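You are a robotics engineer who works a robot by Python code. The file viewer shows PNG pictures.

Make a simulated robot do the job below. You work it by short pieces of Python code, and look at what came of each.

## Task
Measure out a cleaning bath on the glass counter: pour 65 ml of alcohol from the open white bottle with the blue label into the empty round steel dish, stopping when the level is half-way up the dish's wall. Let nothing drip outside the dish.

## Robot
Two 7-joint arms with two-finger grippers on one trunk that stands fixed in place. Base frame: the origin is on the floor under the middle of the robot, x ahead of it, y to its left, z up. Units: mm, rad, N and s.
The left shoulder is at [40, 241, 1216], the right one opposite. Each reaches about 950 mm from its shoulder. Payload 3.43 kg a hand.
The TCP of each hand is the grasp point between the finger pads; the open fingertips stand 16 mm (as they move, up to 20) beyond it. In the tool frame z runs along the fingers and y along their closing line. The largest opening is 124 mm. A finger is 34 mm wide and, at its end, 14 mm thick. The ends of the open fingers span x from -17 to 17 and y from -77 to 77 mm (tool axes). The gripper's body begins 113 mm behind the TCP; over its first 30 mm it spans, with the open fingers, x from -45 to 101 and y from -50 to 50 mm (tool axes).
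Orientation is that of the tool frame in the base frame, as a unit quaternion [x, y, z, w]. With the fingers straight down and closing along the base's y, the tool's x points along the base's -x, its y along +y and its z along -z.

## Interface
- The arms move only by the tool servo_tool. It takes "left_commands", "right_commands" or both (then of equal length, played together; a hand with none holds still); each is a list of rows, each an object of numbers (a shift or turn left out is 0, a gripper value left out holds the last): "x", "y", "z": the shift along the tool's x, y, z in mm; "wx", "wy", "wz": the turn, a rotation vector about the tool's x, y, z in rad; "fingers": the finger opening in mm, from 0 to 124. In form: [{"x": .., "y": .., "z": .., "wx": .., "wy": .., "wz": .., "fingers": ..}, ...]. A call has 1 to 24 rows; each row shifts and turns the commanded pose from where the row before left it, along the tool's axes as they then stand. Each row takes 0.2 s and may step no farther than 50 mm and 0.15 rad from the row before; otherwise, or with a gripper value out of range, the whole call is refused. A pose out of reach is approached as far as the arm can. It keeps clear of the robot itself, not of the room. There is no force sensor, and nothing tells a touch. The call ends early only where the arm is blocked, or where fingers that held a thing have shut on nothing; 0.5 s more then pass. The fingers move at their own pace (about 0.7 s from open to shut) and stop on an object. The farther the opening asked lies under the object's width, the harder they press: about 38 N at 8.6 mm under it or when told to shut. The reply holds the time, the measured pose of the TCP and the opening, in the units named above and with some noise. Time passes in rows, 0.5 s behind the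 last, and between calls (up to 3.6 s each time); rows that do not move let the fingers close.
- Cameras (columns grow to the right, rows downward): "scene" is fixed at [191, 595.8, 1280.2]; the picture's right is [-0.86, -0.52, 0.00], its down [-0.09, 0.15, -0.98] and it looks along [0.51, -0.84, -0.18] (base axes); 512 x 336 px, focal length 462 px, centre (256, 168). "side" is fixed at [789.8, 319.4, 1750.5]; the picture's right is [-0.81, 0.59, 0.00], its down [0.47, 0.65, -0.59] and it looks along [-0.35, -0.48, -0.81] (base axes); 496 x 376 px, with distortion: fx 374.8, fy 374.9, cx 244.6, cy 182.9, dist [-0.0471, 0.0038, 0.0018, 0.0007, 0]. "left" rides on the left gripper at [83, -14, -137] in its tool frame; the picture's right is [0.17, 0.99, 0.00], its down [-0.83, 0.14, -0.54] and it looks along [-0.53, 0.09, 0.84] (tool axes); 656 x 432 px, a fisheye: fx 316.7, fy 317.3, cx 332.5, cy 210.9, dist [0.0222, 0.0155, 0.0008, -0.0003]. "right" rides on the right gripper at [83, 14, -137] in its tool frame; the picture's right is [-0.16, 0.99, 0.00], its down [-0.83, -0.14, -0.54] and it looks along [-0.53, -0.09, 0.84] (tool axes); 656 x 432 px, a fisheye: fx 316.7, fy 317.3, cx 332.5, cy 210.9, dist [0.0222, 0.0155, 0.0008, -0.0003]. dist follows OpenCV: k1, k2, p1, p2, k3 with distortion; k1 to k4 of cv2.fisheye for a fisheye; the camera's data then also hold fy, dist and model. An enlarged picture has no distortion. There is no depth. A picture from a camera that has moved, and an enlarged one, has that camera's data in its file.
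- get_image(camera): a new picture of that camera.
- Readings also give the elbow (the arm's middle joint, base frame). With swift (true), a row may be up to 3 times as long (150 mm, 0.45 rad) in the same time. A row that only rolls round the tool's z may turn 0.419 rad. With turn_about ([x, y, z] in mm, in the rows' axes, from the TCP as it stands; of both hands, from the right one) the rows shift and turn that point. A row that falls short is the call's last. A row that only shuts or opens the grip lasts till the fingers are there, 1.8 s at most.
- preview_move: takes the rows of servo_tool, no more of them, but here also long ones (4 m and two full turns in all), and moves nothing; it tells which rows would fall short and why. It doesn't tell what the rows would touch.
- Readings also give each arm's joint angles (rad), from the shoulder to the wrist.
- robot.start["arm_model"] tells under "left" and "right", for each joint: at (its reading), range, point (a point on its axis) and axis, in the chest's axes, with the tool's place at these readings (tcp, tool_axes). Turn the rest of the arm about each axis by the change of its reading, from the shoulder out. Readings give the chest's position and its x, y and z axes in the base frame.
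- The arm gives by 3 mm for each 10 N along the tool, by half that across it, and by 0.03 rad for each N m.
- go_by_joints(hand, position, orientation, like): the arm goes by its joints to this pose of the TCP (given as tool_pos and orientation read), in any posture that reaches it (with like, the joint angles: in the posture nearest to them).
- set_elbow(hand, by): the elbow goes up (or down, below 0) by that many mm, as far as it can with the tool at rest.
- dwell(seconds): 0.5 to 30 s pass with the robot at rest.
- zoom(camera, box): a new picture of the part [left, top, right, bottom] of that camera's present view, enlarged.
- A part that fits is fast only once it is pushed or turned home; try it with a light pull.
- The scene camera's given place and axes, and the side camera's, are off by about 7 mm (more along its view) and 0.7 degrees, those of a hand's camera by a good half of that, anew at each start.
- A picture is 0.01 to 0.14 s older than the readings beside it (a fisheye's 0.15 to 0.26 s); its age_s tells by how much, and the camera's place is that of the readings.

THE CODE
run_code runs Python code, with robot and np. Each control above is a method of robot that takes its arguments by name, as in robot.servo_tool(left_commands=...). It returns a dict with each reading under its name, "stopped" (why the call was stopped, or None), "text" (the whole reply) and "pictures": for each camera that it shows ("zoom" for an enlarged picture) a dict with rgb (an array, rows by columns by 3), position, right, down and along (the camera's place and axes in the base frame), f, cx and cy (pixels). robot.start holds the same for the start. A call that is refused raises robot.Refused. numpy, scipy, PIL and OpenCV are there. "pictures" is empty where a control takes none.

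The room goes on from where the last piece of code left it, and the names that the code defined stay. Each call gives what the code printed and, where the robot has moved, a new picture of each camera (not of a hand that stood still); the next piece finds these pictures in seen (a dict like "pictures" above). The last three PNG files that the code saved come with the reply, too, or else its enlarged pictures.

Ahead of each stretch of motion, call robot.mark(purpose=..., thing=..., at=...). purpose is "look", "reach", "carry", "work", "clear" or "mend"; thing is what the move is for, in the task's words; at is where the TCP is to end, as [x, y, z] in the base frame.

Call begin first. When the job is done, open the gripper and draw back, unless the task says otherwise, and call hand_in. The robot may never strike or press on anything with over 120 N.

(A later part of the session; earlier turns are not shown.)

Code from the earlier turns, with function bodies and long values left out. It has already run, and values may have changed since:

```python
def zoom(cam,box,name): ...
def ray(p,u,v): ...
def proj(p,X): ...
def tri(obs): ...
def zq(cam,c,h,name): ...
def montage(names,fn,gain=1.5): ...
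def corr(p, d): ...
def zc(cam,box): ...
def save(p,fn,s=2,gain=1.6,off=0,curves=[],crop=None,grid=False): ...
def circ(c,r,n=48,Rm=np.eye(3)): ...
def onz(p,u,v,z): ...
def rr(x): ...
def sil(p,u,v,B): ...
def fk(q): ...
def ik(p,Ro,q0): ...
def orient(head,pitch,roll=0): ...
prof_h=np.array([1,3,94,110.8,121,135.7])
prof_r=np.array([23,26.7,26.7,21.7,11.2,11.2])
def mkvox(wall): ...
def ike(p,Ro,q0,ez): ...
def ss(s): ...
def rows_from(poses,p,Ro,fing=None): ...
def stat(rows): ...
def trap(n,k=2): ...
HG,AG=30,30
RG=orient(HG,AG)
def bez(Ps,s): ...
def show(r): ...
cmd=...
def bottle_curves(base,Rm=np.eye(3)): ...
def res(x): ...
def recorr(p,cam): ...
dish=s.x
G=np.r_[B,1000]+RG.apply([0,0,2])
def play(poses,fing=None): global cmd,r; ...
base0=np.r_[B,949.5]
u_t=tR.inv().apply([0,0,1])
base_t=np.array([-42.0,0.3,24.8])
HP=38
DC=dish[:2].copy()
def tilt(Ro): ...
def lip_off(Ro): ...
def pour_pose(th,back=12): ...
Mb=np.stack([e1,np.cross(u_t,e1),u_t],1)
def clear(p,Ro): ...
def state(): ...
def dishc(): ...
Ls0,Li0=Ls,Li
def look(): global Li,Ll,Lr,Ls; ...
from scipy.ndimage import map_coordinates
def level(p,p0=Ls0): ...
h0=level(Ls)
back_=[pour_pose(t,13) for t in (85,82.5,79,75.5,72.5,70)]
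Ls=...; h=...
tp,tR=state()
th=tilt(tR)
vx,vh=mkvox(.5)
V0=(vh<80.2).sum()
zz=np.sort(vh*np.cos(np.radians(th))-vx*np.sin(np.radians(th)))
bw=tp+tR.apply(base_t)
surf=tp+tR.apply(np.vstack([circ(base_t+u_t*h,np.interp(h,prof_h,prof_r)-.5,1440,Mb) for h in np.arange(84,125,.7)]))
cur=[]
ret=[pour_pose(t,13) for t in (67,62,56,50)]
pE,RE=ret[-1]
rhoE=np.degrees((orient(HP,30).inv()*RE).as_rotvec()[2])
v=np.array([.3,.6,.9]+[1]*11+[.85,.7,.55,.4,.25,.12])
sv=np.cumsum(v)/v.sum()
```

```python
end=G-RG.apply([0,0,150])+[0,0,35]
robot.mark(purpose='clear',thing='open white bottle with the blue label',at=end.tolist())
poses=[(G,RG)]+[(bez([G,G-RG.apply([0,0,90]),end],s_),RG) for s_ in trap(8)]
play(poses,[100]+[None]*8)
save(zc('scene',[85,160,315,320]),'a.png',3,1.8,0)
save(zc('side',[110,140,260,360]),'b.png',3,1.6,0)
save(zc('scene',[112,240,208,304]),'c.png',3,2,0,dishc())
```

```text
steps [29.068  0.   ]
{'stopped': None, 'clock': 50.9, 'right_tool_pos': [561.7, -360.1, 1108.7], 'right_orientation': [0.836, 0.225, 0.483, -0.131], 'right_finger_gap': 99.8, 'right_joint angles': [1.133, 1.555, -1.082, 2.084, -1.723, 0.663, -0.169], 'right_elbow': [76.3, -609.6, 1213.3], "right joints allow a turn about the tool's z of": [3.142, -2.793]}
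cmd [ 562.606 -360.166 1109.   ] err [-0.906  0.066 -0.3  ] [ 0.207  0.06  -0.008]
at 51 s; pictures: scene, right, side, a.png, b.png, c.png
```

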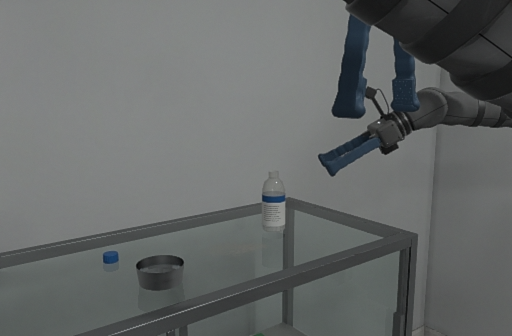

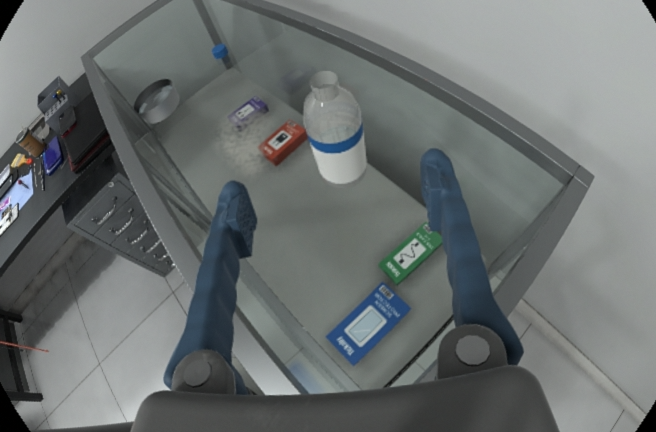

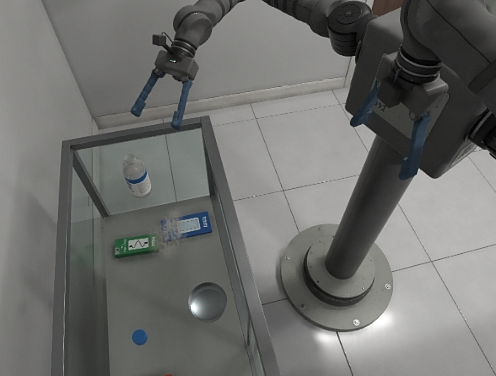

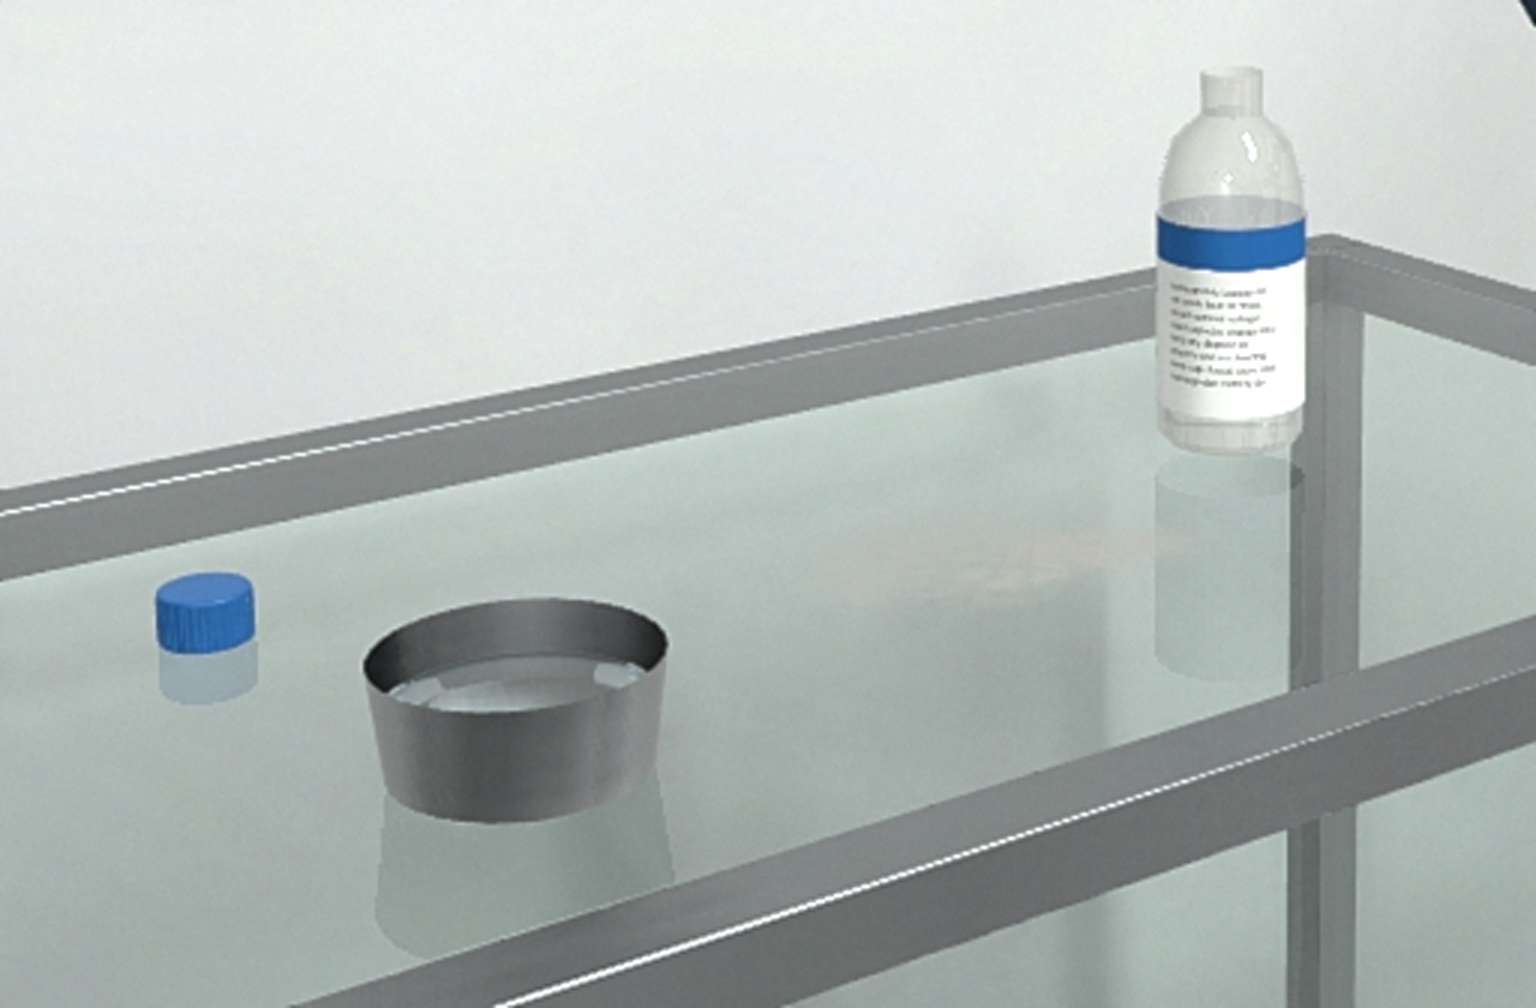

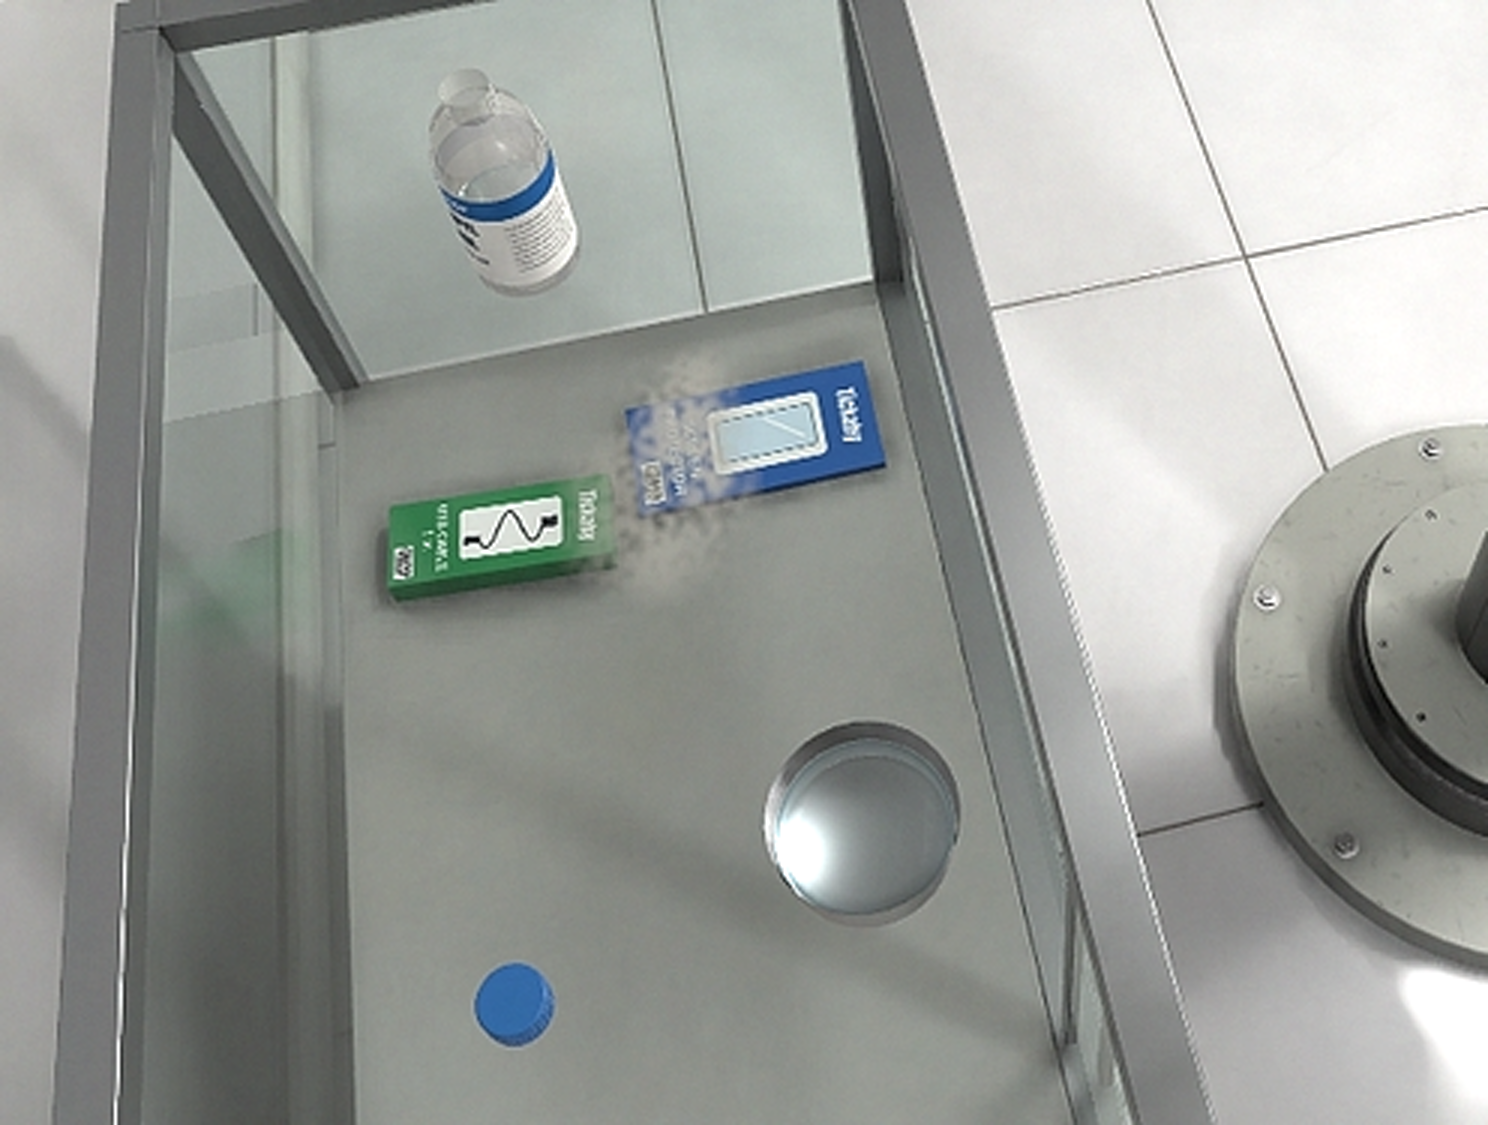

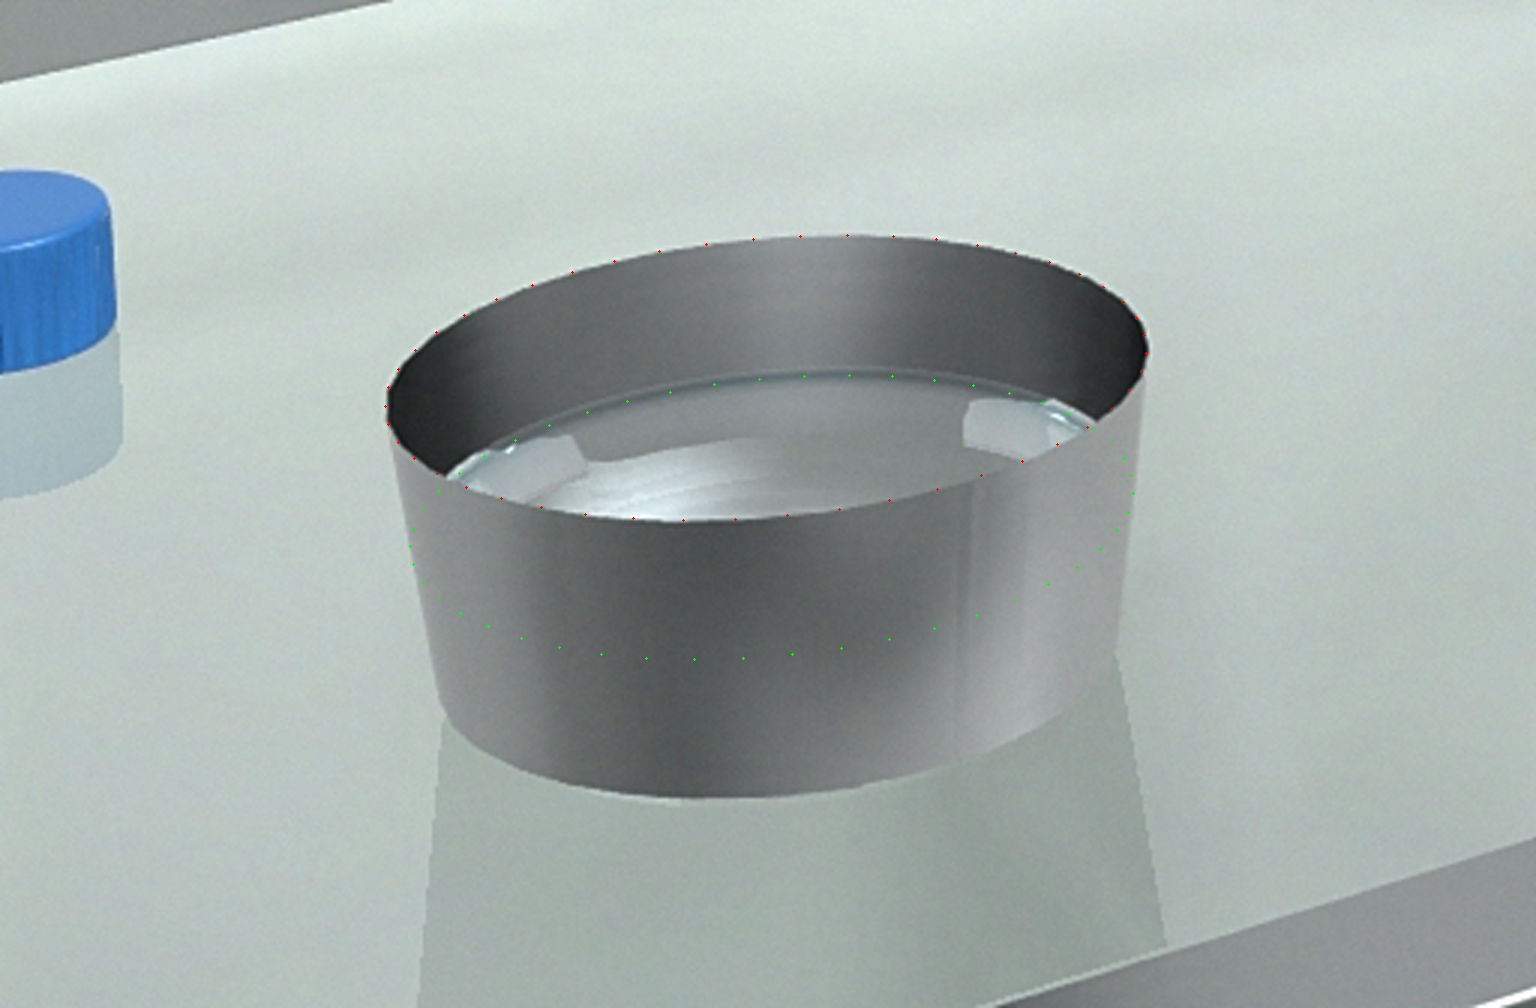

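Request:
hand_in()

```text
Handed in.
```

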